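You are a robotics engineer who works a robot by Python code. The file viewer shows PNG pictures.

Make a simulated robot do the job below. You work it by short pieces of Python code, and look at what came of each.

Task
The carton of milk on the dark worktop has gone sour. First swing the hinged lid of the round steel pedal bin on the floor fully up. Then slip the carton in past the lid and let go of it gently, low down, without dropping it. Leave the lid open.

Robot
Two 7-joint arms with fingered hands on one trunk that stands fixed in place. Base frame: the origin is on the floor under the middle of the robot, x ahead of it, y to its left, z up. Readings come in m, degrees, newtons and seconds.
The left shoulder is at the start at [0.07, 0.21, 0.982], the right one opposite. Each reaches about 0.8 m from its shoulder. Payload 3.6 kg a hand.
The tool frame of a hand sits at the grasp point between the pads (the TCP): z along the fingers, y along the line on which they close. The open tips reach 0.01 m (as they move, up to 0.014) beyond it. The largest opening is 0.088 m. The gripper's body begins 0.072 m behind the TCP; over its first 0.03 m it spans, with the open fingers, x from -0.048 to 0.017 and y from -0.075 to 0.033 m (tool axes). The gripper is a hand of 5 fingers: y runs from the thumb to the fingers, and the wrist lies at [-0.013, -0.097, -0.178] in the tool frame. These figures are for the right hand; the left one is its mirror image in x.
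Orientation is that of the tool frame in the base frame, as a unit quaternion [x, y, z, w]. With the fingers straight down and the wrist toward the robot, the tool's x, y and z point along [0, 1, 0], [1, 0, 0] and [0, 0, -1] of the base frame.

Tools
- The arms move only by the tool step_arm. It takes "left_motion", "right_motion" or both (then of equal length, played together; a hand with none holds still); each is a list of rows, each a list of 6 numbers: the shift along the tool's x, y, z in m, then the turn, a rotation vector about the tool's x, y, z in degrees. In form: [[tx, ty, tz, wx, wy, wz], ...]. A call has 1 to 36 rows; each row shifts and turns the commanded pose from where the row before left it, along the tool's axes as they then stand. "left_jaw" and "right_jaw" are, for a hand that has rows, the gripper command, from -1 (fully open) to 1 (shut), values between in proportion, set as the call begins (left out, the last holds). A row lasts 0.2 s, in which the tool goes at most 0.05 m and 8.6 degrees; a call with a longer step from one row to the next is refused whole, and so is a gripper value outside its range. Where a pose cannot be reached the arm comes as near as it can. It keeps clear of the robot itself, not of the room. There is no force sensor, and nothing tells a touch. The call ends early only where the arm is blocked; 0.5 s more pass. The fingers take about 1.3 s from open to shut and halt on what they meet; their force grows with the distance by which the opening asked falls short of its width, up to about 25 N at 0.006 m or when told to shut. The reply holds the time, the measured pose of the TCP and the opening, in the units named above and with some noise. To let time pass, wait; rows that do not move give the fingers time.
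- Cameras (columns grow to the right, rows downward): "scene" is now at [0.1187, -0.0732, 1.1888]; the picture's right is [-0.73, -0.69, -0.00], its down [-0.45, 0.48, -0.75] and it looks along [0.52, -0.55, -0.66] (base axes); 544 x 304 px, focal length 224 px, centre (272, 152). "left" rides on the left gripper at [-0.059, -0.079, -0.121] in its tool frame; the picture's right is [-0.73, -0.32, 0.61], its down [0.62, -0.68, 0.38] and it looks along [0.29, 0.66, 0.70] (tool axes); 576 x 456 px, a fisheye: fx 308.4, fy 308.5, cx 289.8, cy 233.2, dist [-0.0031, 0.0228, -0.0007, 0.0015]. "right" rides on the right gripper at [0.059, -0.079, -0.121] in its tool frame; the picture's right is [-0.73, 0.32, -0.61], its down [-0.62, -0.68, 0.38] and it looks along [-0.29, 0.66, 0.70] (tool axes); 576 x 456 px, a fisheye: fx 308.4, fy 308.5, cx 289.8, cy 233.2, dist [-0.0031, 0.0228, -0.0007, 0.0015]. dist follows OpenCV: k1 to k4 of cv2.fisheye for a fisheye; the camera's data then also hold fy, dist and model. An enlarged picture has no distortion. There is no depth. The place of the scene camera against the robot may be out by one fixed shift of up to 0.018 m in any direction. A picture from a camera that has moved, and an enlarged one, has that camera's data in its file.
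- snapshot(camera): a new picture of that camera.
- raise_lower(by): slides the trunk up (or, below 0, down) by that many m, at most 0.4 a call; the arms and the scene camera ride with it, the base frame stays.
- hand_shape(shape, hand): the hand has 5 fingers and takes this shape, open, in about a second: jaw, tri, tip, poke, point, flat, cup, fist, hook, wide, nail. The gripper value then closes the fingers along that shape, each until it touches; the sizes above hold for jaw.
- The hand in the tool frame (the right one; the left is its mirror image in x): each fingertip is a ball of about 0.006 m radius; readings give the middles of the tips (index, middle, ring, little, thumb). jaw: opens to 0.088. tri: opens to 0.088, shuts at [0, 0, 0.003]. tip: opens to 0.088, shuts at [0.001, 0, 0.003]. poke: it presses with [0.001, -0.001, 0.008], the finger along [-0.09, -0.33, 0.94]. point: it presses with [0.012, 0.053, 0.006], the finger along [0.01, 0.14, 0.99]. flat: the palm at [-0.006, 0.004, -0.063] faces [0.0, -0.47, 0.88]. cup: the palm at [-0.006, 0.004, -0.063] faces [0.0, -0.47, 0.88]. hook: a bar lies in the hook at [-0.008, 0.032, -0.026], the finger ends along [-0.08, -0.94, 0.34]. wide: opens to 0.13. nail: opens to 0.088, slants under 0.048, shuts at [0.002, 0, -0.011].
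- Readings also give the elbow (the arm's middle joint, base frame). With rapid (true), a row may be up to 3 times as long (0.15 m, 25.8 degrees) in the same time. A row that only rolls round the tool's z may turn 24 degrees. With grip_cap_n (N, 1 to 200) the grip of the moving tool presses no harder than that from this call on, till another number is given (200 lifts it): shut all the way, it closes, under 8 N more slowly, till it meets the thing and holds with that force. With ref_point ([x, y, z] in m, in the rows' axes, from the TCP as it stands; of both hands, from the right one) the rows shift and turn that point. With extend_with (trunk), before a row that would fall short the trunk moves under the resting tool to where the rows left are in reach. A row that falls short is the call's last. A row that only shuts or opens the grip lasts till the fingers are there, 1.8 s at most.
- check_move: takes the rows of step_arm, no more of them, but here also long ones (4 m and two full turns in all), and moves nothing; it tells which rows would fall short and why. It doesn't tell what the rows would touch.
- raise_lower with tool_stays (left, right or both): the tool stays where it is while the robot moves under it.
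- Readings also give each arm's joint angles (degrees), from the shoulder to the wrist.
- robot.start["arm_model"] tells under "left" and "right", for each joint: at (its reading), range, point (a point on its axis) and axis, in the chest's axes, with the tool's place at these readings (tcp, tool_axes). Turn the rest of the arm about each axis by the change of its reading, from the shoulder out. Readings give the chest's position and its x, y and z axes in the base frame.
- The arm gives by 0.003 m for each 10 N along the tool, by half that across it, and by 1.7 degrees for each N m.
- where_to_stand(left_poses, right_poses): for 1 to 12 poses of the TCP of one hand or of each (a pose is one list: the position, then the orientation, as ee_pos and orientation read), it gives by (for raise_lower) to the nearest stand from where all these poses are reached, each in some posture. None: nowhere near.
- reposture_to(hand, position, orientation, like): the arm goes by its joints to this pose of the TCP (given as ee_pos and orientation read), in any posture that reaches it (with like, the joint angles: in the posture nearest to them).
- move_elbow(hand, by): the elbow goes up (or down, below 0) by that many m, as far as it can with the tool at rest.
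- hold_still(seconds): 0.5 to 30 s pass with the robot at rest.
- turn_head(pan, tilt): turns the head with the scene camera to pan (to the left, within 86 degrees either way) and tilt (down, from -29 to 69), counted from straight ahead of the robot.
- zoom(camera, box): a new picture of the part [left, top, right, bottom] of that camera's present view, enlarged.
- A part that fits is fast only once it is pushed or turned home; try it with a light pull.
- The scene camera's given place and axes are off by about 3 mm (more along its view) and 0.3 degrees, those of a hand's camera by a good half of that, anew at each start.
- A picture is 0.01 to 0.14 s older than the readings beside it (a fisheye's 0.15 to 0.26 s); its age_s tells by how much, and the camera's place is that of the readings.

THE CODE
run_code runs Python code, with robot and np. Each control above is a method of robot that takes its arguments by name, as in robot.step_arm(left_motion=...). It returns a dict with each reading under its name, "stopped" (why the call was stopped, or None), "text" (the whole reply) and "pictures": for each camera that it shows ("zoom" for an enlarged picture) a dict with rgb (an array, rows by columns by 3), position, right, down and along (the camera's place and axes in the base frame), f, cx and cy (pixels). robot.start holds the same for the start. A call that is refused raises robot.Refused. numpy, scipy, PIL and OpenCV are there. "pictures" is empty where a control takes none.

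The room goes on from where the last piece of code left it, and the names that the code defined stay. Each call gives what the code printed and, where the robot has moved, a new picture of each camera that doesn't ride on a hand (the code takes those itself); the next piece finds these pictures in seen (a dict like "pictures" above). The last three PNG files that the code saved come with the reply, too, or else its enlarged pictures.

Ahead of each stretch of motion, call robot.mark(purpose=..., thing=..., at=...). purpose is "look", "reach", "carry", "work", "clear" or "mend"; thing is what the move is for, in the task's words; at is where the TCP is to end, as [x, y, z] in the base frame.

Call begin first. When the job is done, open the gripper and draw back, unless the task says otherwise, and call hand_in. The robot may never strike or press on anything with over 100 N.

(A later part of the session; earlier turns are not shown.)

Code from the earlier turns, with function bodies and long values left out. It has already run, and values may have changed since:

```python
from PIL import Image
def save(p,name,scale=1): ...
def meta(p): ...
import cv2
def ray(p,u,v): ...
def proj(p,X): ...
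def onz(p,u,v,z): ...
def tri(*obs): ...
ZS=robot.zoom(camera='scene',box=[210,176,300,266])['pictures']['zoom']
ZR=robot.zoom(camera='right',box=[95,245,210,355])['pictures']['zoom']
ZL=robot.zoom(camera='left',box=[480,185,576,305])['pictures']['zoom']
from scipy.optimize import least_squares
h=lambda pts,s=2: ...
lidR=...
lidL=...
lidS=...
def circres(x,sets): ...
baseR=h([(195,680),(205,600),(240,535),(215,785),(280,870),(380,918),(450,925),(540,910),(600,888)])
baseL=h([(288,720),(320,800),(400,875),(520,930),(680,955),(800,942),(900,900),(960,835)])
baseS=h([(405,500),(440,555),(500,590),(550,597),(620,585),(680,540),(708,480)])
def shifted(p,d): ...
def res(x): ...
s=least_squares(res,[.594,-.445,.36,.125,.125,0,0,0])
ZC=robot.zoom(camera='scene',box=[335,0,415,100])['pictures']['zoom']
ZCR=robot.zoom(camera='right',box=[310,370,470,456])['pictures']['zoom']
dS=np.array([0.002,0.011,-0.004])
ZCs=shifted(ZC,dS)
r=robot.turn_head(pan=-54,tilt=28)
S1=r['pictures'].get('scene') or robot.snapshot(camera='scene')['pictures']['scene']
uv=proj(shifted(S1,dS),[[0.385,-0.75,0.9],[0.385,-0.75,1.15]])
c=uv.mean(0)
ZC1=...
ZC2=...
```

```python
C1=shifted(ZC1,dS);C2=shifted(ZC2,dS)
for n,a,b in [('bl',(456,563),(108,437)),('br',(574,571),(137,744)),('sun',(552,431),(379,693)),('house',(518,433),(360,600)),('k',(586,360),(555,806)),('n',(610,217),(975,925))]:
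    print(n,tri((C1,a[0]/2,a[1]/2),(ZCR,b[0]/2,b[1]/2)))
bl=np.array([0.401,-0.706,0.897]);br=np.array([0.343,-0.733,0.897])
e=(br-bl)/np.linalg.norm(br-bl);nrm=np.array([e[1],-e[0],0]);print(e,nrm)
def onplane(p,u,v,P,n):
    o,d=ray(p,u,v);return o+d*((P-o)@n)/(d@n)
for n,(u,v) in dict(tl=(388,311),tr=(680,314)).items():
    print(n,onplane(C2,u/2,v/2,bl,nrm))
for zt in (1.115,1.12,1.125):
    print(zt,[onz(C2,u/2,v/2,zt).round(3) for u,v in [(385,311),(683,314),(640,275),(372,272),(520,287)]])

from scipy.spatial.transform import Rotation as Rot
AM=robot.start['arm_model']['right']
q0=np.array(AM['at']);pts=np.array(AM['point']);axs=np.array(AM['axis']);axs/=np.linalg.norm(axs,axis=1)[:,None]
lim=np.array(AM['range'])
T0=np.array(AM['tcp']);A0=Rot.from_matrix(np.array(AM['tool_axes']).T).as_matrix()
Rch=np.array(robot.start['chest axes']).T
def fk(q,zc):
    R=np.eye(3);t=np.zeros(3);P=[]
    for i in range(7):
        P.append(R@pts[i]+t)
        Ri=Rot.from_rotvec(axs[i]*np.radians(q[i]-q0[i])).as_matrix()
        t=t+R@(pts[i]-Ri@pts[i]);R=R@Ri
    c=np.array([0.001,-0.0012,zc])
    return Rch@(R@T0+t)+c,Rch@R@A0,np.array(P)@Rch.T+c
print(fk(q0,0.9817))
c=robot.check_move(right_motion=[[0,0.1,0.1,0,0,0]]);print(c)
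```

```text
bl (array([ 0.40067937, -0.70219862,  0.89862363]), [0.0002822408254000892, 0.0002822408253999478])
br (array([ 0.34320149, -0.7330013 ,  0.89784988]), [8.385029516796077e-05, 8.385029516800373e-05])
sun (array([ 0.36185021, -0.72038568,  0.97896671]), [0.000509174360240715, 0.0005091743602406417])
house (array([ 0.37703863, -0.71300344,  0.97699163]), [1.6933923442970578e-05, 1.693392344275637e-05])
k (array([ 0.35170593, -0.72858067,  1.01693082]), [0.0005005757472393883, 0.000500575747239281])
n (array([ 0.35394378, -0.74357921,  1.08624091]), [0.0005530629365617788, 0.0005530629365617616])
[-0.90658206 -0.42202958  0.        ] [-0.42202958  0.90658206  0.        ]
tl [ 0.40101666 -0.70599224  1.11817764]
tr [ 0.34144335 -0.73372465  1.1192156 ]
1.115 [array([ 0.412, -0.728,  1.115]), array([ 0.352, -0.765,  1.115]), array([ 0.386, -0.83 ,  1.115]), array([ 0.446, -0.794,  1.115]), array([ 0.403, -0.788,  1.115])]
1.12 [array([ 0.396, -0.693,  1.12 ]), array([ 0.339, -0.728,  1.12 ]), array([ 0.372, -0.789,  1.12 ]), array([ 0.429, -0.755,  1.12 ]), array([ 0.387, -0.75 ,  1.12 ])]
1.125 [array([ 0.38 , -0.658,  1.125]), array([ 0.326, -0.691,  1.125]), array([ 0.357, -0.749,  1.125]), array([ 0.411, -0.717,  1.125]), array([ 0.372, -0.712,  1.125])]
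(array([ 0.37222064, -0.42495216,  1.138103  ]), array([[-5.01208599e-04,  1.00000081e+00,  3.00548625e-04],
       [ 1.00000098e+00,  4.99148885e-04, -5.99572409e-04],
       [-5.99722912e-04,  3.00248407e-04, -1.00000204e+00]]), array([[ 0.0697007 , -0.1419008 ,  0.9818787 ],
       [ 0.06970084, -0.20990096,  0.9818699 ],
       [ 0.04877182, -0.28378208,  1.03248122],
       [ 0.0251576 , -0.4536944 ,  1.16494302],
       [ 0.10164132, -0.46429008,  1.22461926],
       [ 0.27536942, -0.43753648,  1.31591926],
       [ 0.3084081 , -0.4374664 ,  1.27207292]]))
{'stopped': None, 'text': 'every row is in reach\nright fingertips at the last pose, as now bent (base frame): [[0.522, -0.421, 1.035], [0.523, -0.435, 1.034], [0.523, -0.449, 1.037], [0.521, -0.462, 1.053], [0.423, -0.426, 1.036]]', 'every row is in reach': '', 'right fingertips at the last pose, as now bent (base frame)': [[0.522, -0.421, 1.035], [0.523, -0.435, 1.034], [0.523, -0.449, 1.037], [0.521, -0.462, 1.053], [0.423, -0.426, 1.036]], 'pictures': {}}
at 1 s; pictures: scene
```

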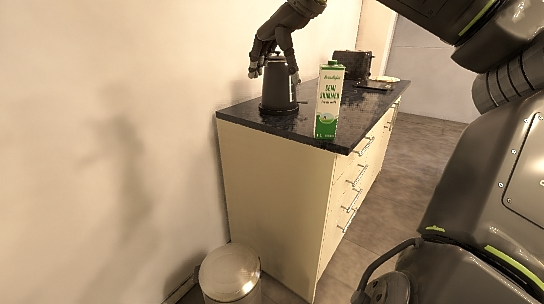

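```python
C=np.array([0.595,-0.446,0.357])
for nm,(u_,v_) in dict(h1=(860,775),h2=(668,827),h3=(632,848),t1=(548,130),t2=(732,114),t1b=(545,190),t2b=(755,168)).items():
    print(nm,[onz(ZR,u_/2,v_/2,z).round(4) for z in (0.35,0.358,0.366)])
def ik(p,R,zc,qs,w=1e-3,elb=None):
    def f(q):
        t,A,P=fk(q,zc)
        r=[(t-p)*10,Rot.from_matrix(A@R.T).as_rotvec()*2,np.radians(q-qs)*w]
        return np.concatenate(r)
    s=least_squares(f,np.clip(qs,lim[:,0]+.01,lim[:,1]-.01),bounds=(lim[:,0],lim[:,1]),x_scale=30,max_nfev=60)
    t,A,P=fk(s.x,zc)
    return s.x,np.linalg.norm(t-p),np.degrees(Rot.from_matrix(A@R.T).magnitude()),P
U=np.array([0.696,0.718,0]);U/=np.linalg.norm(U);Z=np.array([0,0,1.]);Aa=np.cross(U,Z)
H=C-0.127*U+0.003*Z
def frame(y,z):
    z=z/np.linalg.norm(z);y=y-z*(y@z);y/=np.linalg.norm(y);return np.c_[np.cross(y,z),y,z]
def rot(ax,deg): return Rot.from_rotvec(np.array(ax,float)*np.radians(deg)).as_matrix()
def interp(p0,R0,p1,R1,n):
    rv=Rot.from_matrix(R1@R0.T).as_rotvec()
    return [(p0+(p1-p0)*k/n,Rot.from_rotvec(rv*k/n).as_matrix()@R0) for k in range(1,n+1)]
np.set_printoptions(suppress=True,linewidth=170,precision=3)
G=C+0.138*U-0.015*Aa
for zc in (0.62,):
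  for yaw in (0,20):
    Rg=frame(-Z,np.cos(np.radians(yaw))*Aa-np.sin(np.radians(yaw))*U)
    p0,R0_,_=fk(q0,zc)
    print('zc',zc,'yaw',yaw,'total rot',np.degrees(Rot.from_matrix(Rg@R0_.T).as_rotvec()))
    path=interp(p0,R0_,G,Rg,8)+[(H+rot(Aa,t)@(G-H),rot(Aa,t)@Rg) for t in range(15,121,15)]
    q=q0.copy()
    for p,R in path:
        q,ep,er,P=ik(p,R,zc,q,w=0.01)
        print(p,q.round(0),round(ep,4),round(er,1),'elb',P[3],'wr',P[5])
```

```text
h1 [array([ 0.5401, -0.5569,  0.35  ]), array([ 0.5379, -0.5552,  0.358 ]), array([ 0.5357, -0.5536,  0.366 ])]
h2 [array([ 0.4922, -0.5088,  0.35  ]), array([ 0.4905, -0.5076,  0.358 ]), array([ 0.4887, -0.5064,  0.366 ])]
h3 [array([ 0.4808, -0.5026,  0.35  ]), array([ 0.4791, -0.5014,  0.358 ]), array([ 0.4775, -0.5003,  0.366 ])]
t1 [array([ 0.6764, -0.3193,  0.35  ]), array([ 0.673 , -0.3198,  0.358 ]), array([ 0.6697, -0.3202,  0.366 ])]
t2 [array([ 0.7251, -0.3668,  0.35  ]), array([ 0.7213, -0.3668,  0.358 ]), array([ 0.7175, -0.3669,  0.366 ])]
t1b [array([ 0.6565, -0.3333,  0.35  ]), array([ 0.6533, -0.3336,  0.358 ]), array([ 0.6501, -0.3339,  0.366 ])]
t2b [array([ 0.7119, -0.3872,  0.35  ]), array([ 0.7082, -0.387 ,  0.358 ]), array([ 0.7046, -0.3869,  0.366 ])]
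zc 0.62 yaw 0 total rot [-101.421   41.095  101.37 ]
[ 0.411 -0.414  0.724] [ 12. 127.  12.  98. 120. -75.  -3.] 0.0 0.0 elb [ 0.059 -0.451  0.812] wr [ 0.331 -0.406  0.91 ]
[ 0.449 -0.403  0.672] [ -0. 130.  15. 101. 115. -69. -12.] 0.0 0.0 elb [ 0.099 -0.439  0.824] wr [ 0.382 -0.369  0.86 ]
[ 0.488 -0.392  0.619] [-13. 136.  17. 103. 108. -62. -19.] 0.0 0.0 elb [ 0.149 -0.418  0.833] wr [ 0.426 -0.331  0.803]
[ 0.526 -0.381  0.567] [-26. 143.  19. 102. 100. -56. -25.] 0.0 0.0 elb [ 0.204 -0.388  0.833] wr [ 0.464 -0.294  0.739]
[ 0.565 -0.37   0.514] [-40. 147.  23.  99.  88. -55. -29.] 0.0 0.0 elb [ 0.259 -0.367  0.806] wr [ 0.496 -0.261  0.671]
[ 0.603 -0.359  0.462] [-56. 147.  34.  93.  72. -61. -37.] 0.0 0.0 elb [ 0.305 -0.363  0.747] wr [ 0.522 -0.234  0.599]
[ 0.642 -0.348  0.409] [-66. 147.  36.  90.  59. -59. -47.] 0.0154 4.0 elb [ 0.323 -0.362  0.707] wr [ 0.525 -0.232  0.54 ]
[ 0.68  -0.336  0.357] [-66. 147.  29.  92.  49. -47. -56.] 0.0535 12.0 elb [ 0.322 -0.365  0.705] wr [ 0.511 -0.258  0.509]
[ 0.675 -0.342  0.426] [-66. 147.  34.  90.  46. -52. -46.] 0.0122 3.0 elb [ 0.323 -0.363  0.707] wr [ 0.525 -0.242  0.534]
[ 0.657 -0.361  0.49 ] [-59. 138.  38.  97.  39. -52. -37.] 0.0 0.0 elb [ 0.288 -0.403  0.722] wr [ 0.503 -0.264  0.58 ]
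[ 0.628 -0.391  0.545] [-51. 122.  40. 107.  32. -50. -33.] 0.0 0.0 elb [ 0.224 -0.459  0.716] wr [ 0.459 -0.31   0.623]
[ 0.59  -0.43   0.588] [-44. 105.  43. 115.  27. -46. -33.] 0.0 0.0 elb [ 0.153 -0.502  0.675] wr [ 0.408 -0.362  0.647]
[ 0.546 -0.475  0.615] [-40.  86.  49. 119.  28. -38. -39.] 0.0 0.0 elb [ 0.084 -0.517  0.607] wr [ 0.355 -0.416  0.652]
[ 0.498 -0.525  0.625] [-42.  70.  57. 120.  34. -27. -44.] 0.0 0.0 elb [ 0.026 -0.506  0.549] wr [ 0.303 -0.47   0.638]
[ 0.45  -0.574  0.617] [-48.  59.  63. 117.  40. -12. -43.] 0.0 0.0 elb [-0.023 -0.486  0.519] wr [ 0.255 -0.52   0.604]
[ 0.405 -0.62   0.591] [-52.  51.  63. 111.  43.   6. -38.] 0.0 0.0 elb [-0.057 -0.465  0.503] wr [ 0.215 -0.561  0.554]
zc 0.62 yaw 20 total rot [-87.878  55.034  87.824]
[ 0.411 -0.414  0.724] [ 10. 128.  12.  96. 122. -76.  -2.] 0.0 0.0 elb [ 0.063 -0.447  0.817] wr [ 0.337 -0.408  0.913]
[ 0.449 -0.403  0.672] [ -3. 132.  15.  98. 118. -71. -10.] 0.0 0.0 elb [ 0.11  -0.431  0.83 ] wr [ 0.395 -0.372  0.865]
[ 0.488 -0.392  0.619] [-17. 139.  18.  97. 114. -66. -18.] 0.0 0.0 elb [ 0.166 -0.406  0.838] wr [ 0.448 -0.333  0.809]
[ 0.526 -0.381  0.567] [-30. 146.  20.  94. 109. -63. -24.] 0.0 0.0 elb [ 0.225 -0.372  0.831] wr [ 0.494 -0.293  0.747]
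[ 0.565 -0.37   0.514] [-48. 147.  32.  88.  95. -69. -28.] 0.0 0.0 elb [ 0.283 -0.364  0.781] wr [ 0.534 -0.255  0.679]
[ 0.603 -0.359  0.462] [-66. 147.  48.  81.  77. -77. -37.] 0.0034 1.0 elb [ 0.323 -0.359  0.712] wr [ 0.562 -0.224  0.608]
[ 0.642 -0.348  0.409] [-66. 147.  40.  87.  69. -66. -44.] 0.0371 10.3 elb [ 0.323 -0.361  0.709] wr [ 0.541 -0.231  0.562]
[ 0.68  -0.336  0.357] [-66. 147.  33.  90.  61. -55. -53.] 0.075 18.9 elb [ 0.323 -0.364  0.706] wr [ 0.524 -0.247  0.529]
[ 0.675 -0.342  0.426] [-66. 147.  40.  86.  62. -60. -47.] 0.0339 8.9 elb [ 0.323 -0.361  0.709] wr [ 0.544 -0.234  0.564]
[ 0.657 -0.361  0.49 ] [-62. 146.  43.  85.  63. -61. -41.] 0.0 0.0 elb [ 0.314 -0.367  0.724] wr [ 0.55  -0.237  0.61 ]
[ 0.628 -0.391  0.545] [-52. 131.  45.  97.  58. -58. -36.] 0.0 0.0 elb [ 0.252 -0.43   0.736] wr [ 0.499 -0.29   0.665]
[ 0.59  -0.43   0.588] [-43. 113.  47. 107.  54. -55. -37.] 0.0 0.0 elb [ 0.18  -0.484  0.708] wr [ 0.44  -0.351  0.699]
[ 0.546 -0.475  0.615] [-37.  94.  52. 113.  55. -51. -43.] 0.0 0.0 elb [ 0.11  -0.515  0.643] wr [ 0.377 -0.416  0.71 ]
[ 0.498 -0.525  0.625] [-35.  76.  59. 115.  63. -46. -54.] 0.0 0.0 elb [ 0.053 -0.513  0.569] wr [ 0.314 -0.481  0.698]
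[ 0.45  -0.574  0.617] [-32.  61.  64. 112.  78. -40. -69.] 0.0 0.0 elb [ 0.013 -0.49   0.506] wr [ 0.255 -0.541  0.662]
[ 0.405 -0.62   0.591] [-23.  47.  66. 106.  96. -42. -87.] 0.0 0.0 elb [ 0.006 -0.453  0.443] wr [ 0.205 -0.593  0.605]
at 1 s; pictures: none, as the robot has not moved
```

```python
Sh=pts[1].copy();W0=pts[5].copy();E0=pts[3].copy()
def RM(a,t):
    K=np.array([[0,-a[2],a[1]],[a[2],0,-a[0]],[-a[1],a[0],0]]);return np.eye(3)+np.sin(t)*K+(1-np.cos(t))*K@K
def pk1(w,u,v):
    u=u-w*(w@u);v=v-w*(w@v);return np.arctan2(w@np.cross(u,v),u@v)
def three(a1,a2,a3,R):
    # R=R1R2R3
    u=a3;v=R@a3;c=a1@a2
    al=(c*(a2@u)-a1@v)/(c*c-1);be=(c*(a1@v)-a2@u)/(c*c-1);cr=np.cross(a1,a2)
    g2=(1-al*al-be*be-2*al*be*c)/(cr@cr)
    if g2<0: return []
    out=[]
    for g in (np.sqrt(g2),-np.sqrt(g2)):
        z=al*a1+be*a2+g*cr;t2=pk1(a2,u,z);t1=pk1(a1,z,v)
        R3=(RM(a1,t1)@RM(a2,t2)).T@R;x=np.cross(a3,[0.3,0.5,0.8]);out.append((t1,t2,pk1(a3,x,R3@x)))
    return out
wt=A0.T@(W0-T0)
g4=np.radians(np.linspace(2,144,400)-q0[3]);d4=np.array([np.linalg.norm(E0+RM(axs[3],t)@(W0-E0)-Sh) for t in g4]);im=np.argmax(d4)
print('wt',wt,'max',d4[im],np.degrees(g4[im])+q0[3],d4[-1])
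wrap=lambda a:(a+180)%360-180
def allik(p,R,zc,sw=np.arange(-180,180,5)):
    c=np.array([0.001,-0.0012,zc]);pc=Rch.T@(p-c);Rc=Rch.T@R
    W=pc+Rc@wt;d=np.linalg.norm(W-Sh)
    if d>d4[im] or d<d4[-1]: return []
    t4=np.interp(d,d4[im:][::-1],g4[im:][::-1]);R4=RM(axs[3],t4)
    w=(E0+R4@(W0-E0)-Sh)/d;w/=np.linalg.norm(w);ee=E0-Sh;ee=ee-w*(w@ee);ee/=np.linalg.norm(ee)
    F0=np.c_[w,ee,np.cross(w,ee)]
    n=(W-Sh)/d;dn=-Z+n*n[2];dn/=np.linalg.norm(dn);ou=np.cross(dn,n)*-1
    out=[]
    for s in sw:
        e_=np.cos(np.radians(s))*dn+np.sin(np.radians(s))*ou
        Rs=np.c_[n,e_,np.cross(n,e_)]@F0.T
        for a in three(axs[0],axs[1],axs[2],Rs):
            qa=wrap(q0[:3]+np.degrees(a))
            for b in three(axs[4],axs[5],axs[6],(Rs@R4).T@Rc@A0.T):
                q=np.r_[qa,q0[3]+np.degrees(t4),wrap(q0[4:]+np.degrees(b))]
                m=np.min(np.minimum(q-lim[:,0],lim[:,1]-q))
                if m>=0: out.append((s,m,q,Rch@(Sh+Rs@(E0-Sh))+c))
    return out
def summ(p,R,zc):
    o=allik(p,R,zc)
    if not o: return 'none'
    s=''
    for sg in (-1,1):
        oo=[x for x in o if np.sign(x[2][5])==sg]
        if oo:
            b=max(oo,key=lambda x:x[1]);sws=sorted(set(x[0] for x in oo))
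            runs=[];st=sws[0];pr=st
            for x in sws[1:]:
                if x-pr>5: runs.append((int(st),int(pr)));st=x
                pr=x
            runs.append((int(st),int(pr)))
            s+=f' | {runs} best {b[0]} m{b[1]:.0f} q{b[2].round(0)} e{b[3].round(2)}'
    return s
p0,R0_,_=fk(q0,0.98);print(summ(p0,R0_,0.98))
zc=0.62
for yaw in (0,20):
    Rg=frame(-Z,np.cos(np.radians(yaw))*Aa-np.sin(np.radians(yaw))*U)
    p0,R0_,_=fk(q0,zc);print('yaw',yaw)
    path=interp(p0,R0_,G,Rg,5)+[(H+rot(Aa,t)@(G-H),rot(Aa,t)@Rg) for t in range(20,121,20)]
    for p,R in path: print(p,summ(p,R,zc))
```

```text
wt [-0.013 -0.097 -0.178] max 0.6007930482279206 11.253132832080198 0.2406212167941651
 | [(-120, -95), (150, 155)] best -110 m9 q[ 23. 138.  -3.  93. 138. -72.  -0.] e[ 0.01 -0.42  1.2 ] | [(150, 155)] best 155 m3 q[167. -11. 113.  93.  51.  78. 111.] e[ 0.15 -0.18  1.28]
yaw 0
[ 0.434 -0.407  0.693]  | [(-135, -100), (130, 165)] best -120 m12 q[  6. 135.   7. 100. 123. -66. -12.] e[ 0.07 -0.43  0.84] | [(-135, -115), (130, 165)] best 150 m8 q[162. -15. 128. 100.  47.  59.  91.] e[ 0.18 -0.15  0.9 ]
[ 0.495 -0.39   0.609]  | [(-140, -105), (140, 155)] best -120 m13 q[-20. 130.  26. 103. 100. -68. -19.] e[ 0.16 -0.43  0.81] | [(-140, -105), (140, 155)] best -125 m12 q[-17. 134.  21. 103. -76.  64. 160.] e[ 0.16 -0.42  0.82]
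[ 0.557 -0.372  0.525]  | [(-140, -110)] best -120 m10 q[-47. 134.  42. 100.  79. -71. -29.] e[ 0.25 -0.42  0.76] | [(-140, -110)] best -120 m10 q[ -47.  134.   42.  100. -101.   71.  151.] e[ 0.25 -0.42  0.76]
[ 0.619 -0.354  0.441]  | [(-135, -105), (30, 35)] best -125 m12 q[ 113.   36. -135.   90.   62.  -68.  -44.] e[ 0.32 -0.37  0.7 ] | [(-135, -105), (30, 35)] best -125 m12 q[ 113.   36. -135.   90. -118.   68.  136.] e[ 0.32 -0.37  0.7 ]
[ 0.68  -0.336  0.357]  | [(-140, 40), (140, 140)] best -125 m17 q[  93.   27. -130.   72.   46.  -64.  -64.] e[ 0.35 -0.33  0.62] | [(-140, -80), (-30, 40), (140, 140)] best -125 m17 q[  93.   27. -130.   72. -134.   64.  116.] e[ 0.35 -0.33  0.62]
[ 0.67  -0.347  0.448]  | [(-135, 35)] best -115 m19 q[ 103.   42. -124.   90.   38.  -62.  -54.] e[ 0.31 -0.4   0.66] | [(-135, -70), (-10, 35)] best -115 m19 q[ 103.   42. -124.   90. -142.   62.  126.] e[ 0.31 -0.4   0.66]
[ 0.638 -0.38   0.528]  | [(-145, 40), (140, 140)] best -105 m24 q[ 111.   59. -119.  104.   32.  -57.  -46.] e[ 0.24 -0.46  0.67] | [(-145, -50), (25, 40), (140, 140)] best -110 m17 q[ 117.   57. -127.  104. -147.   55.  138.] e[ 0.24 -0.45  0.69]
[ 0.59  -0.43   0.588]  | [(-150, -5), (130, 155)] best -115 m29 q[-26. 116.  17. 115.  22. -40. -16.] e[ 0.16 -0.48  0.73] | [(-120, -10), (130, 155)] best -75 m14 q[  50.   74.  -39.  115. -150.   56.  122.] e[ 0.16 -0.5   0.57]
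[ 0.53  -0.492  0.62 ]  | [(-180, -170), (-155, 5), (135, 175)] best -125 m24 q[  7. 122. -25. 120. -19. -30.  40.] e[ 0.08 -0.48  0.78] | [(-180, -170), (-155, -125), (-90, 5), (135, 175)] best -40 m24 q[  10.   53.   25.  120. -140.   55.  100.] e[ 0.13 -0.46  0.45]
[ 0.466 -0.558  0.621]  | [(-180, 20), (175, 175)] best -120 m25 q[ 35. 121. -57. 119. -57. -34.  82.] e[ 0.   -0.49  0.74] | [(-180, -90), (-75, 20), (175, 175)] best -120 m25 q[ 35. 121. -57. 119. 123.  34. -98.] e[ 0.   -0.49  0.74]
[ 0.405 -0.62   0.591]  | [(-160, -70), (-60, 30)] best -50 m33 q[ -32.   44.   59.  111.  107.  -13. -112.] e[-0.03 -0.44  0.44] | [(-160, 30)] best -50 m33 q[-32.  44.  59. 111. -73.  13.  68.] e[-0.03 -0.44  0.44]
yaw 20
[ 0.434 -0.407  0.693]  | [(-135, -105), (120, 165)] best -120 m12 q[  3. 135.   9.  97. 125. -69. -10.] e[ 0.09 -0.42  0.84] | [(-135, -120), (120, 165)] best 150 m9 q[161. -14. 128.  97.  44.  62.  97.] e[ 0.19 -0.16  0.9 ]
[ 0.495 -0.39   0.609]  | [(-140, -115), (135, 155)] best -125 m11 q[-22. 135.  25.  97. 108. -70. -17.] e[ 0.18 -0.42  0.82] | [(-140, -115), (135, 155)] best -125 m9 q[-22. 135.  25.  97. -72.  70. 163.] e[ 0.18 -0.42  0.82]
[ 0.557 -0.372  0.525]  | [(-135, -120), (140, 140)] best -125 m6 q[ 130.   39. -139.   89.   90.  -75.  -27.] e[ 0.27 -0.39  0.77] | [(-135, -120), (140, 140)] best -125 m6 q[ 130.   39. -139.   89.  -90.   75.  153.] e[ 0.27 -0.39  0.77]
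[ 0.619 -0.354  0.441]  | [(-140, -120), (40, 40)] best -130 m6 q[ 110.   27. -136.   75.   77.  -75.  -41.] e[ 0.34 -0.33  0.7 ] | [(-140, -120), (40, 40), (140, 140)] best -130 m6 q[ 110.   27. -136.   75. -103.   75.  139.] e[ 0.34 -0.33  0.7 ]
[ 0.68  -0.336  0.357]  | [(-145, -105), (-10, 55), (135, 140)] best 20 m10 q[  51.  -11.   16.   48.  -67.  -71. -114.] e[ 0.32 -0.16  0.45] | [(-145, -105), (-10, 55), (125, 140)] best 20 m10 q[ 51. -11.  16.  48. 113.  71.  66.] e[ 0.32 -0.16  0.45]
[ 0.67  -0.347  0.448]  | [(-140, -100), (15, 40)] best -125 m13 q[ 106.   29. -131.   75.   61.  -68.  -49.] e[ 0.34 -0.34  0.68] | [(-140, -100), (15, 40), (140, 140)] best -125 m13 q[ 106.   29. -131.   75. -119.   68.  131.] e[ 0.34 -0.34  0.68]
[ 0.638 -0.38   0.528]  | [(-135, -85), (35, 40)] best -115 m18 q[ 120.   47. -129.   93.   57.  -63.  -40.] e[ 0.27 -0.42  0.72] | [(-135, -85), (35, 40), (140, 140)] best -115 m18 q[ 120.   47. -129.   93. -123.   63.  140.] e[ 0.27 -0.42  0.72]
[ 0.59  -0.43   0.588]  | [(-145, -60), (130, 155)] best -110 m29 q[-34. 118.  34. 107.  56. -50. -32.] e[ 0.18 -0.47  0.74] | [(-140, -60), (130, 155)] best -105 m26 q[ -40.  114.   42.  107. -125.   53.  145.] e[ 0.18 -0.48  0.72]
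[ 0.53  -0.492  0.62 ]  | [(-180, -175), (-150, -35), (120, 175)] best -110 m30 q[ 13. 115. -14. 114.  54. -26. -21.] e[ 0.07 -0.49  0.75] | [(-180, -175), (-150, -145), (-130, -130), (-115, -35), (115, 175)] best -85 m30 q[  41.   95.  -27.  114. -122.   44.  138.] e[ 0.08 -0.52  0.65]
[ 0.466 -0.558  0.621]  | [(-180, -175), (-155, -10), (155, 175)] best -100 m31 q[ 59. 116. -60. 113.  65.  -7. -31.] e[-0.02 -0.5   0.69] | [(-180, -175), (-155, -110), (-100, -10), (155, 175)] best -95 m31 q[  67.  114.  -65.  113. -108.   11.  139.] e[-0.02 -0.5   0.67]
[ 0.405 -0.62   0.591]  | [(-175, -100), (-90, -90), (-80, 5)] best -40 m38 q[-24.  47.  66. 106.  96. -41. -87.] e[ 0.   -0.45  0.44] | [(-175, 5)] best -40 m38 q[-24.  47.  66. 106. -84.  41.  93.] e[ 0.   -0.45  0.44]
at 1 s; pictures: none, as the robot has not moved
```

```python
last=r
def pose(r): return np.array(r['right_ee_pos']),Rot.from_quat(r['right_orientation']).as_matrix()
def torows(p,R,path):
    rows=[]
    for p1,R1 in path:
        rows.append(list(R.T@(p1-p))+list(np.degrees(Rot.from_matrix(R.T@R1).as_rotvec())));p,R=p1,R1
    return [[float(x) for x in r_] for r_ in rows]
pc,Rc=pose(last)
def chk(path,dz=0):
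    rows=torows(pc,Rc,[(p+dz*Z,R) for p,R in path])
    t=robot.check_move(right_motion=rows)['text'];return t.split('right fingertips')[0]
for dz in (0.30,0.36,0.40):
  for yaw in (0,10,20):
    for pitch in (0,12):
        Rg=frame(-Z,np.cos(np.radians(yaw))*Aa-np.sin(np.radians(yaw))*U);Rg=Rg@rot([1,0,0],-pitch)
        pre=G-0.07*Rg[:,2]
        path=interp(pc-dz*Z,Rc,pre,Rg,20)+interp(pre,Rg,G,Rg,2)+[(H+rot(Aa,t)@(G-H),rot(Aa,t)@Rg) for t in np.arange(8,113,8)]
        print(dz,yaw,pitch,Rg[:,2],chk(path,dz))
```

```text
0.3 0 0 [ 0.718 -0.696  0.   ] right hand would fall short: row 16, 17, 18, 19, 20 (row 16: joint 1, 2 at its end (1 is at the shoulder); short by 0.011 m and 3.0 degrees; another posture of the arm reaches the last pose; with extend_with the robot looks for a place from which the rows are in reach)

0.3 0 12 [ 0.702 -0.681 -0.208] right hand would fall short: row 17, 18, 19, 20, 22 (row 17: joint 1, 2 at its end (1 is at the shoulder); short by 0.012 m and 2.0 degrees; another posture of the arm reaches the last pose; with extend_with the robot looks for a place from which the rows are in reach)

0.3 10 0 [ 0.586 -0.81   0.   ] right hand would fall short: row 15, 16, 17, 18, 19, 20 (row 15: joint 1, 2 at its end (1 is at the shoulder); short by 0.008 m and 2.0 degrees; another posture of the arm reaches the last pose; with extend_with the robot looks for a place from which the rows are in reach)

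0.3 10 12 [ 0.573 -0.792 -0.208] right hand would fall short: row 16, 17, 18, 19, 20 (row 16: joint 1, 2 at its end (1 is at the shoulder); short by 0.009 m and 2.0 degrees; another posture of the arm reaches the last pose; with extend_with the robot looks for a place from which the rows are in reach)

0.3 20 0 [ 0.437 -0.9    0.   ] right hand would fall short: row 15, 16, 17, 18, 19, 20 (row 15: joint 1, 2, 6 at its end (1 is at the shoulder); short by 0.03 m and 7.0 degrees; another posture of the arm reaches the last pose; with extend_with the robot looks for a place from which the rows are in reach)

0.3 20 12 [ 0.427 -0.88  -0.208] right hand would fall short: row 15, 16, 17, 18, 19, 20 (row 15: joint 1, 2 at its end (1 is at the shoulder); short by 0.006 m and 1.0 degrees; another posture of the arm reaches the last pose; with extend_with the robot looks for a place from which the rows are in reach)

0.36 0 0 [ 0.718 -0.696  0.   ] right hand would fall short: row 17, 18, 19, 20 (row 17: joint 1, 2 at its end (1 is at the shoulder); short by 0.012 m and 3.0 degrees; another posture of the arm reaches the last pose; with extend_with the robot looks for a place from which the rows are in reach)

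0.36 0 12 [ 0.702 -0.681 -0.208] right hand would fall short: row 18, 19, 20, 22 (row 18: joint 1, 2 at its end (1 is at the shoulder); short by 0.008 m and 2.0 degrees; another posture of the arm reaches the last pose; with extend_with the robot looks for a place from which the rows are in reach)

0.36 10 0 [ 0.586 -0.81   0.   ] right hand would fall short: row 16, 17, 18, 19, 20 (row 16: joint 1, 2, 6 at its end (1 is at the shoulder); short by 0.014 m and 4.0 degrees; another posture of the arm reaches the last pose; with extend_with the robot looks for a place from which the rows are in reach)

0.36 10 12 [ 0.573 -0.792 -0.208] right hand would fall short: row 17, 18, 19, 20 (row 17: joint 1, 2 at its end (1 is at the shoulder); short by 0.015 m and 4.0 degrees; another posture of the arm reaches the last pose; with extend_with the robot looks for a place from which the rows are in reach)

0.36 20 0 [ 0.437 -0.9    0.   ] right hand would fall short: row 15, 16, 17, 18, 19, 20 (row 15: joint 2, 6 at its end (1 is at the shoulder); short by 0.028 m and 7.0 degrees; another posture of the arm reaches the last pose; with extend_with the robot looks for a place from which the rows are in reach)

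0.36 20 12 [ 0.427 -0.88  -0.208] right hand would fall short: row 16, 17, 18, 19, 20 (row 16: joint 1, 2, 6 at its end (1 is at the shoulder); short by 0.016 m and 4.0 degrees; another posture of the arm reaches the last pose; with extend_with the robot looks for a place from which the rows are in reach)

0.4 0 0 [ 0.718 -0.696  0.   ] right hand would fall short: row 18, 19, 20 (row 18: joint 1, 2 at its end (1 is at the shoulder); short by 0.017 m and 5.0 degrees; another posture of the arm reaches the last pose; with extend_with the robot looks for a place from which the rows are in reach)

0.4 0 12 [ 0.702 -0.681 -0.208] right hand would fall short: row 19, 20, 22 (row 19: joint 1, 2 at its end (1 is at the shoulder); short by 0.012 m and 4.0 degrees; another posture of the arm reaches the last pose; with extend_with the robot looks for a place from which the rows are in reach)

0.4 10 0 [ 0.586 -0.81   0.   ] right hand would fall short: row 16, 17, 18, 19, 20 (row 16: joint 2, 6 at its end (1 is at the shoulder); short by 0.012 m and 4.0 degrees; another posture of the arm reaches the last pose; with extend_with the robot looks for a place from which the rows are in reach)

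0.4 10 12 [ 0.573 -0.792 -0.208] right hand would fall short: row 18, 19, 20 (row 18: joint 1, 2 at its end (1 is at the shoulder); short by 0.025 m and 7.0 degrees; another posture of the arm reaches the last pose; with extend_with the robot looks for a place from which the rows are in reach)

0.4 20 0 [ 0.437 -0.9    0.   ] right hand would fall short: row 14, 15, 16, 17, 18, 19, 20, 33, 34, 35, 36 (row 14: joint 2, 6 at its end (1 is at the shoulder); short by 0.011 m and 3.0 degrees; another posture of the arm reaches the last pose; with extend_with the robot looks for a place from which the rows are in reach)

0.4 20 12 [ 0.427 -0.88  -0.208] right hand would fall short: row 16, 17, 18, 19, 20 (row 16: joint 2, 6 at its end (1 is at the shoulder); short by 0.019 m and 5.0 degrees; another posture of the arm reaches the last pose; with extend_with the robot looks for a place from which the rows are in reach)
at 1 s; pictures: scene
```

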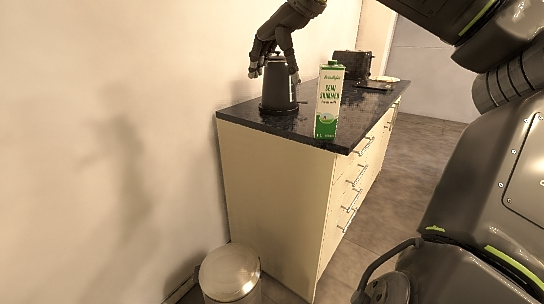

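```python
def summ2(p,R,zc):
    o=allik(p,R,zc)
    s=''
    for br in (0,1):
        oo=[x for x in o if x[2][5]<0 and (x[2][1]>90)==br and -165<x[0]<70]
        if oo:
            b=max(oo,key=lambda x:x[1]);sws=sorted(set(x[0] for x in oo))
            runs=[];st=sws[0];pr=st
            for x in sws[1:]:
                if x-pr>5: runs.append((int(st),int(pr)));st=x
                pr=x
            runs.append((int(st),int(pr)))
            s+=f' | B{br} {runs} best {b[0]} m{b[1]:.0f} q{b[2].round(0).astype(int)}'
    return s or 'none'
def down(yaw,tilt=0):
    y=np.array([np.cos(np.radians(yaw)),np.sin(np.radians(yaw)),0]);return frame(y,-Z)@rot([1,0,0],-tilt)
for zc in (0.48,0.53,0.58,0.66):
    print('zc',zc)
    for yaw,pitch in ((0,0),(0,15),(15,10)):
        Rg=frame(-Z,np.cos(np.radians(yaw))*Aa-np.sin(np.radians(yaw))*U)@rot([1,0,0],-pitch)
        print(' tab',yaw,pitch,summ2(G,Rg,zc))
        print(' pre',yaw,pitch,summ2(G-0.07*Rg[:,2],Rg,zc))
    for z in (0.21,0.35,0.5,0.62):
        print(' bin',z,summ2(np.array([0.61,-0.46,z]),down(-25),zc))
for zc in (0.9,0.98,1.06,1.15,1.25,1.35):
    for yaw in (-63,27):
        print('carton',zc,yaw,summ2(np.array([0.387,-0.75,1.09]),down(yaw),zc),'\n     up',summ2(np.array([0.387,-0.75,1.17]),down(yaw),zc))
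```

```text
zc 0.48
 tab 0 0  | B0 [(-140, -105), (15, 35)] best -125 m12 q[ 112   31 -132   81   58  -69  -74]
 pre 0 0  | B0 [(-140, -125), (25, 25)] best -130 m6 q[ 118   27 -136   95   60  -75  -62]
 tab 0 15  | B0 [(-140, -100), (45, 45)] best -125 m15 q[ 115   30 -131   73   79  -66  -90]
 pre 0 15  | B0 [(-140, -115)] best -130 m11 q[ 124   28 -136   89   82  -68  -78] | B1 [(-115, -115)] best -115 m1 q[-65 145  60  89  72 -79 -81]
 tab 15 10  | B0 [(-140, -120), (40, 45)] best -135 m9 q[ 113   20 -138   63   84  -71  -78]
 pre 15 10  | B0 [(-145, -130)] best -140 m6 q[ 120   15 -141   75   89  -73  -68]
 bin 0.21  | B0 [(-125, -15), (15, 65)] best -105 m35 q[  91   62 -109   76   64  -46   55] | B1 [(-160, -135)] best -155 m5 q[-60 142   7  76  93 -16  67]
 bin 0.35  | B0 [(-120, -65), (65, 65)] best -105 m23 q[ 119   61 -124   78   79  -57   47] | B1 [(-155, -105)] best -125 m19 q[-47 128  28  78  94 -44  48]
 bin 0.5  | B0 [(-115, -85)] best -105 m12 q[ 135   51 -128   65   95  -69   33] | B1 [(-145, -85)] best -110 m15 q[-42 130  45  65  99 -66  33]
 bin 0.62  | B0 [(-125, -110)] best -120 m4 q[ 138   32 -141   32  118  -77   13] | B1 [(-115, -110)] best -110 m1 q[-44 146  50  32 109 -80  14]
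zc 0.53
 tab 0 0  | B0 [(-140, -100), (0, 35)] best -125 m13 q[ 106   30 -131   79   53  -68  -70]
 pre 0 0  | B0 [(-140, -120), (20, 25)] best -130 m7 q[ 112   27 -137   94   55  -74  -57]
 tab 0 15  | B0 [(-140, -95), (35, 45)] best -125 m16 q[ 109   30 -131   73   75  -63  -86]
 pre 0 15  | B0 [(-140, -110)] best -125 m12 q[ 115   31 -132   89   73  -69  -74]
 tab 15 10  | B0 [(-140, -110), (30, 45)] best -130 m10 q[ 105   21 -134   62   77  -71  -75]
 pre 15 10  | B0 [(-145, -125)] best -135 m7 q[ 112   17 -137   74   81  -74  -64]
 bin 0.21  | B0 [(-130, 65)] best -105 m39 q[  81   60 -103   72   59  -42   57]
 bin 0.35  | B0 [(-120, -55), (60, 65)] best -105 m28 q[ 110   62 -119   79   73  -53   50] | B1 [(-155, -110)] best -135 m15 q[-50 132  20  79  94 -34  53]
 bin 0.5  | B0 [(-115, -80)] best -105 m17 q[ 131   55 -128   71   90  -64   38] | B1 [(-145, -90)] best -110 m20 q[-45 127  45  71  94 -61  38]
 bin 0.62  | B0 [(-120, -95)] best -115 m8 q[ 141   41 -139   50  110  -71   23] | B1 [(-135, -95)] best -115 m8 q[-39 139  41  50 110 -71  23]
zc 0.58
 tab 0 0  | B0 [(-140, -85), (-20, 35)] best -125 m15 q[  99   29 -131   76   49  -66  -66]
 pre 0 0  | B0 [(-140, -115), (5, 25)] best -130 m9 q[ 105   25 -137   91   51  -72  -53]
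 tab 0 15  | B0 [(-140, -85), (25, 45)] best -120 m18 q[ 100   31 -125   71   67  -63  -84]
 pre 0 15  | B0 [(-140, -105)] best -125 m14 q[ 109   30 -132   88   68  -67  -70]
 tab 15 10  | B0 [(-140, -105), (20, 45)] best -130 m13 q[  99   20 -133   59   74  -68  -72]
 pre 15 10  | B0 [(-140, -120)] best -135 m9 q[ 106   16 -138   72   78  -71  -61]
 bin 0.21  | B0 [(-135, 65)] best -105 m43 q[ 71  56 -98  65  56 -38  58]
 bin 0.35  | B0 [(-125, -40), (45, 65)] best -105 m32 q[  99   62 -114   78   68  -49   53] | B1 [(-160, -120)] best -145 m10 q[-55 137  13  78  93 -24  60]
 bin 0.5  | B0 [(-115, -75)] best -105 m20 q[ 126   59 -127   76   84  -60   43] | B1 [(-150, -95)] best -115 m20 q[-46 126  39  76  92 -54  43]
 bin 0.62  | B0 [(-120, -85)] best -110 m12 q[ 138   48 -135   61  101  -68   31] | B1 [(-140, -85)] best -110 m13 q[-42 132  45  61 101 -68  31]
zc 0.66
 tab 0 0  | B0 [(-140, 45)] best 5 m19 q[  35   -3    4   66  -42  -62 -132]
 pre 0 0  | B0 [(-140, -105), (-20, 30)] best 10 m13 q[  25  -10    1   82  -47  -68 -134]
 tab 0 15  | B0 [(-140, 50)] best -120 m23 q[  89   28 -124   63   61  -57  -80]
 pre 0 15  | B0 [(-140, -95), (20, 30)] best -125 m15 q[  98   28 -132   82   61  -63  -65]
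 tab 15 10  | B0 [(-140, -65), (-25, 65)] best -125 m16 q[  86   18 -127   49   66  -65  -71]
 pre 15 10  | B0 [(-140, -110), (15, 30)] best -130 m11 q[  93   15 -134   65   69  -70  -58]
 bin 0.21  | B0 [(-145, 65)] best -110 m47 q[ 63  47 -99  49  57 -27  57]
 bin 0.35  | B0 [(-130, 65)] best -105 m38 q[  83   60 -104   73   60  -43   57]
 bin 0.5  | B0 [(-120, -60), (60, 65)] best -105 m26 q[ 113   62 -121   79   76  -54   49] | B1 [(-155, -110)] best -130 m17 q[-48 130  24  79  93 -38  51]
 bin 0.62  | B0 [(-115, -80)] best -105 m17 q[ 130   56 -128   72   89  -64   39] | B1 [(-150, -90)] best -110 m20 q[-46 126  45  72  93 -61  39]
carton 0.9 -63 none 
     up none
carton 0.9 27 none 
     up none
carton 0.98 -63 none 
     up none
carton 0.98 27 none 
     up none
carton 1.06 -63  | B0 [(-160, -155), (-80, -80)] best -160 m5 q[161  43 142  49 153 -51  14] | B1 [(-160, -80)] best -130 m21 q[-10 126 -16  49 119 -60  25] 
     up none
carton 1.06 27 none 
     up none
carton 1.15 -63  | B0 [(-160, -150), (-70, -70), (65, 65)] best -160 m6 q[162  47 141  62 146 -37  22] | B1 [(-160, -70)] best -125 m29 q[ -3 118 -21  62 105 -52  37] 
     up  | B0 [(-160, -155), (-80, -80)] best -160 m5 q[162  44 142  51 152 -50  15] | B1 [(-160, -80)] best -130 m22 q[ -9 125 -18  51 118 -59  26]
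carton 1.15 27 none 
     up none
carton 1.25 -63  | B0 [(-160, -155), (-80, -50), (50, 65)] best -80 m13 q[-35  85  45  68  60 -68  40] | B1 [(-160, -80)] best -125 m37 q[ -4 110 -25  68  93 -43  47] 
     up  | B0 [(-160, -150), (-70, -70), (65, 65)] best -160 m6 q[161  48 141  64 144 -34  24] | B1 [(-160, -75)] best -125 m30 q[ -3 117 -23  64 103 -50  39]
carton 1.25 27 none 
     up none
carton 1.35 -63  | B0 [(-100, 65)] best -100 m31 q[-32  87  19  65  65 -50  50] | B1 [(-160, -105)] best -125 m44 q[-22 100 -13  65  82 -36  55] 
     up  | B0 [(-160, -155), (-85, -45), (40, 65)] best -85 m17 q[-47  86  51  68  62 -64  42] | B1 [(-160, -80)] best -125 m39 q[ -6 108 -25  68  91 -42  49]
carton 1.35 27 none 
     up none
at 1 s; pictures: none, as the robot has not moved
```

```python
zc=0.652
yaw,pitch=8,12
Rg=frame(-Z,np.cos(np.radians(yaw))*Aa-np.sin(np.radians(yaw))*U)@rot([1,0,0],-pitch)
G=C+0.139*U-0.012*Aa+0.001*Z
pre=G-0.075*Rg[:,2]+0.012*U
print(G,pre,Rg)
print(summ2(pre,Rg,zc));print(summ2(G,Rg,zc))
o=[x for x in allik(pre,Rg,zc) if x[2][5]<0 and x[2][1]<90 and -165<x[0]<70]
b=max(o,key=lambda x:x[1]);qpre=b[2]
qa=np.array(last['right_joint angles'])
for s_ in np.linspace(0,1,11):
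    t,A_,P=fk(qa+(qpre-qa)*s_,zc);print(round(s_,1),t,'elb',P[3],'wr',P[5],'z',A_[:,2],'y',A_[:,1])
q=qpre.copy()
for p,R in interp(pre,Rg,G,Rg,2)+[(H+rot(Aa,t)@(G-H),rot(Aa,t)@Rg) for t in np.arange(10,121,10)]:
    q,ep,er,P=ik(p,R,zc,q,w=0.01)
    print(p,q.round(0),round(ep,4),round(er,1),'elb',P[3],'wr',P[5])
```

```text
[ 0.683 -0.338  0.358] [ 0.646 -0.271  0.374] [[-0.789 -0.128  0.601]
 [-0.614  0.164 -0.772]
 [ 0.    -0.978 -0.208]]
 | B0 [(-140, -105), (20, 30)] best -130 m13 q[  97   18 -134   72   68  -66  -61]
 | B0 [(-140, -60), (-20, 55)] best -125 m19 q[  90   22 -128   57   65  -61  -74]
0.0 [ 0.372 -0.425  0.808] elb [ 0.025 -0.454  0.835] wr [ 0.276 -0.438  0.986] z [-0.002  0.001 -1.   ] y [ 1.     0.    -0.002]
0.1 [ 0.38  -0.495  0.733] elb [ 0.03  -0.487  0.78 ] wr [ 0.289 -0.521  0.912] z [-0.032  0.083 -0.996] y [ 0.999 -0.007 -0.033]
0.2 [ 0.397 -0.526  0.639] elb [ 0.049 -0.509  0.724] wr [ 0.319 -0.568  0.821] z [-0.099  0.136 -0.986] y [ 0.994  0.055 -0.093]
0.3 [ 0.422 -0.519  0.543] elb [ 0.083 -0.517  0.673] wr [ 0.364 -0.574  0.729] z [-0.191  0.139 -0.972] y [ 0.969  0.185 -0.164]
0.4 [ 0.451 -0.482  0.458] elb [ 0.127 -0.512  0.632] wr [ 0.418 -0.542  0.649] z [-0.28   0.073 -0.957] y [ 0.901  0.364 -0.236]
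0.5 [ 0.478 -0.43   0.39 ] elb [ 0.178 -0.495  0.605] wr [ 0.47  -0.482  0.586] z [-0.331 -0.07  -0.941] y [ 0.77   0.557 -0.312]
0.6 [ 0.503 -0.375  0.342] elb [ 0.23  -0.466  0.592] wr [ 0.511 -0.403  0.543] z [-0.306 -0.275 -0.912] y [ 0.571  0.713 -0.407]
0.7 [ 0.527 -0.33   0.314] elb [ 0.278 -0.429  0.595] wr [ 0.539 -0.321  0.517] z [-0.179 -0.504 -0.845] y [ 0.327  0.78  -0.534]
0.8 [ 0.557 -0.3    0.308] elb [ 0.319 -0.385  0.61 ] wr [ 0.553 -0.245  0.503] z [ 0.046 -0.699 -0.713] y [ 0.088  0.714 -0.694]
0.9 [ 0.597 -0.283  0.326] elb [ 0.35  -0.337  0.636] wr [ 0.558 -0.184  0.499] z [ 0.328 -0.803 -0.498] y [-0.082  0.501 -0.861]
1.0 [ 0.646 -0.271  0.374] elb [ 0.368 -0.287  0.67 ] wr [ 0.562 -0.142  0.505] z [ 0.601 -0.772 -0.208] y [-0.128  0.164 -0.978]
[ 0.665 -0.305  0.366] [  95.   20. -135.   65.   68.  -62.  -66.] 0.0 0.0 elb [ 0.366 -0.294  0.658] wr [ 0.58  -0.176  0.498]
[ 0.683 -0.338  0.358] [  92.   20. -134.   57.   70.  -58.  -73.] 0.0 0.0 elb [ 0.365 -0.298  0.642] wr [ 0.599 -0.209  0.49 ]
[ 0.681 -0.34   0.404] [ 100.   29. -133.   70.   65.  -55.  -65.] 0.0 0.0 elb [ 0.348 -0.338  0.681] wr [ 0.58  -0.228  0.54 ]
[ 0.672 -0.349  0.449] [ 107.   37. -131.   81.   61.  -53.  -59.] 0.0 0.0 elb [ 0.321 -0.379  0.708] wr [ 0.555 -0.254  0.584]
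[ 0.659 -0.363  0.491] [ 112.   47. -129.   90.   57.  -50.  -55.] 0.0 0.0 elb [ 0.285 -0.419  0.721] wr [ 0.526 -0.284  0.622]
[ 0.641 -0.382  0.529] [ 117.   57. -127.   98.   53.  -47.  -53.] 0.0 0.0 elb [ 0.242 -0.456  0.721] wr [ 0.492 -0.319  0.652]
[ 0.618 -0.405  0.562] [ 121.   68. -125.  104.   52.  -43.  -52.] 0.0 0.0 elb [ 0.195 -0.486  0.708] wr [ 0.455 -0.357  0.673]
[ 0.592 -0.432  0.589] [ 125.   79. -123.  109.   52.  -38.  -55.] 0.0 0.0 elb [ 0.145 -0.507  0.685] wr [ 0.416 -0.397  0.685]
[ 0.563 -0.462  0.609] [ 127.   90. -120.  112.   57.  -32.  -60.] 0.0 0.0 elb [ 0.096 -0.517  0.654] wr [ 0.376 -0.438  0.686]
[ 0.532 -0.494  0.622] [ 127.  101. -117.  113.   66.  -26.  -69.] 0.0 0.0 elb [ 0.052 -0.516  0.622] wr [ 0.337 -0.478  0.678]
[ 0.499 -0.527  0.626] [ 130.  110. -117.  112.   86.  -20.  -88.] 0.0 0.0 elb [ 0.016 -0.507  0.59 ] wr [ 0.3   -0.517  0.66 ]
[ 0.467 -0.561  0.622] [ 145.  122. -123.  109.  105.  -25. -110.] 0.0 0.0 elb [ 0.001 -0.483  0.527] wr [ 0.265 -0.553  0.633]
[ 0.436 -0.593  0.611] [ 155.  133. -123.  104.  116.  -34. -123.] 0.0 0.0 elb [ 0.005 -0.452  0.473] wr [ 0.234 -0.585  0.597]
[ 0.407 -0.623  0.591] [ 163.  141. -120.   98.  124.  -42. -131.] 0.0 0.0 elb [ 0.017 -0.424  0.437] wr [ 0.207 -0.612  0.555]
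at 1 s; pictures: none, as the robot has not moved
```

```python
def quat(R): return [float(x) for x in Rot.from_matrix(R).as_quat()]
def show(r):
    global last
    last=r
    print('stopped',r['stopped'],'t',r['time_s'],'pos',r['right_ee_pos'],'w',r['right_width'],'q',r['right_joint angles'],'elb',r['right_elbow'],'chest',r['chest position'])
fl=lambda v:[float(x) for x in v]
robot.mark(purpose='reach',thing='hinged lid of the pedal bin',at=fl(G))
r=robot.reposture_to(hand='right',position=fl(pre+0.33*Z),orientation=quat(Rg),like=fl(qpre))
show(r);print(r['text'][:300])
pc,Rc=pose(last)
path=interp(pre,Rg,G,Rg,2)+[(H+rot(Aa,t)@(G-H),rot(Aa,t)@Rg) for t in np.arange(6,121,6)]
print(chk(path,0.33))
R1=robot.snapshot(camera='right')['pictures']['right'];save(R1,'R1.png',1.5)
```

```text
stopped None t 5.4 pos [0.646, -0.2712, 0.7044] w 0.0876 q [97.1, 19.4, -132.7, 73.0, 66.9, -67.6, -61.1] elb [0.3687, -0.2916, 0.9977] chest [0.0029, -0.0014, 0.9823]
time_s: 5.4
left_ee_pos: [0.4476, -0.0213, 1.2169]
left_orientation: [0.707, 0.707, 0.001, -0.002]
left_width: 0.0874
left_shape: jaw
left_fingertips: [[-0.0049, 0.0489, 0.0021], [0.0094, 0.0499, 0.003], [0.0231, 0.0496, 0.0004], [0.0359, 0.048, -0.0158], [0.0001, -0.0504, 0.0011]]
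left_joint angles
every row is in reach
at 5 s; pictures: scene, R1.png
```

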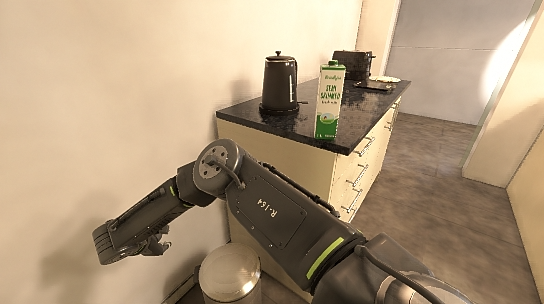

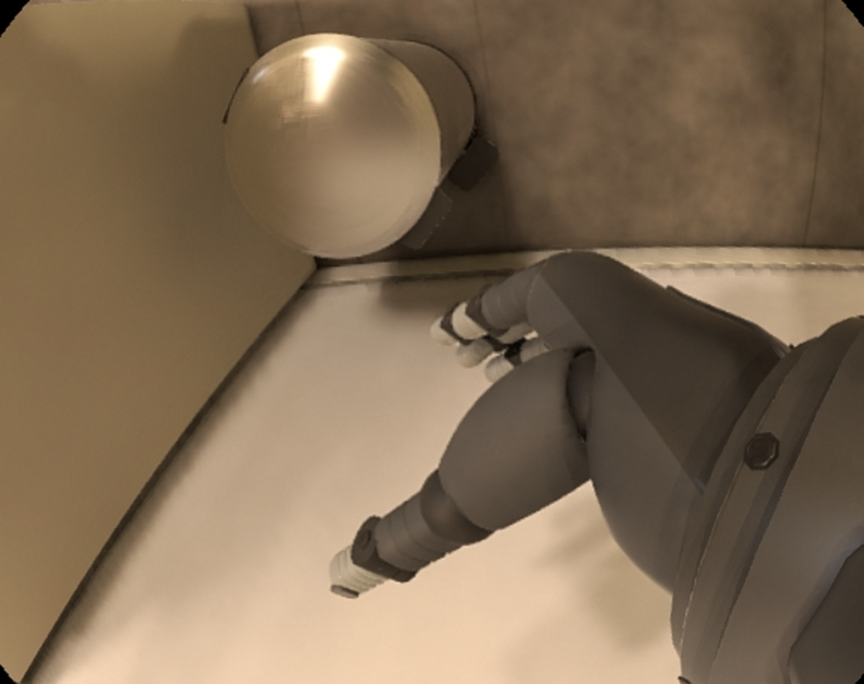

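```python
ZR1=robot.zoom(camera='right',box=[140,10,340,190])['pictures']['zoom']
ZR1t=robot.zoom(camera='right',box=[255,105,320,175])['pictures']['zoom']
def overlay(p,name,P=None,circles=(),scale=2):
    im=np.array(Image.fromarray(p['rgb']).resize((p['rgb'].shape[1]*scale,p['rgb'].shape[0]*scale),Image.LANCZOS))
    allp=[]
    for c,r_,e1,e2 in circles:
        allp+= [c+r_*(np.cos(t)*e1+np.sin(t)*e2) for t in np.linspace(0,2*np.pi,90)]
    for u,v in (proj(p,np.array(allp)) if allp else []):
        if abs(u)<5000 and abs(v)<5000: cv2.circle(im,(int(round(u*scale)),int(round(v*scale))),1,(0,255,255),-1)
    if P is not None:
        for u,v in proj(p,np.array(P)):
            if abs(u)<5000 and abs(v)<5000: cv2.circle(im,(int(round(u*scale)),int(round(v*scale))),3,(255,0,0),-1)
    Image.fromarray(im).save(name)
tabc=[[0.671,-0.319,0.3575],[0.719,-0.366,0.358]]
overlay(ZR1,'ZR1.png',tabc+[G],[(C,0.125,U,Aa)]);overlay(ZR1t,'ZR1t.png',tabc+[G])
```

```text
at 5 s; pictures: ZR1.png, ZR1t.png
```

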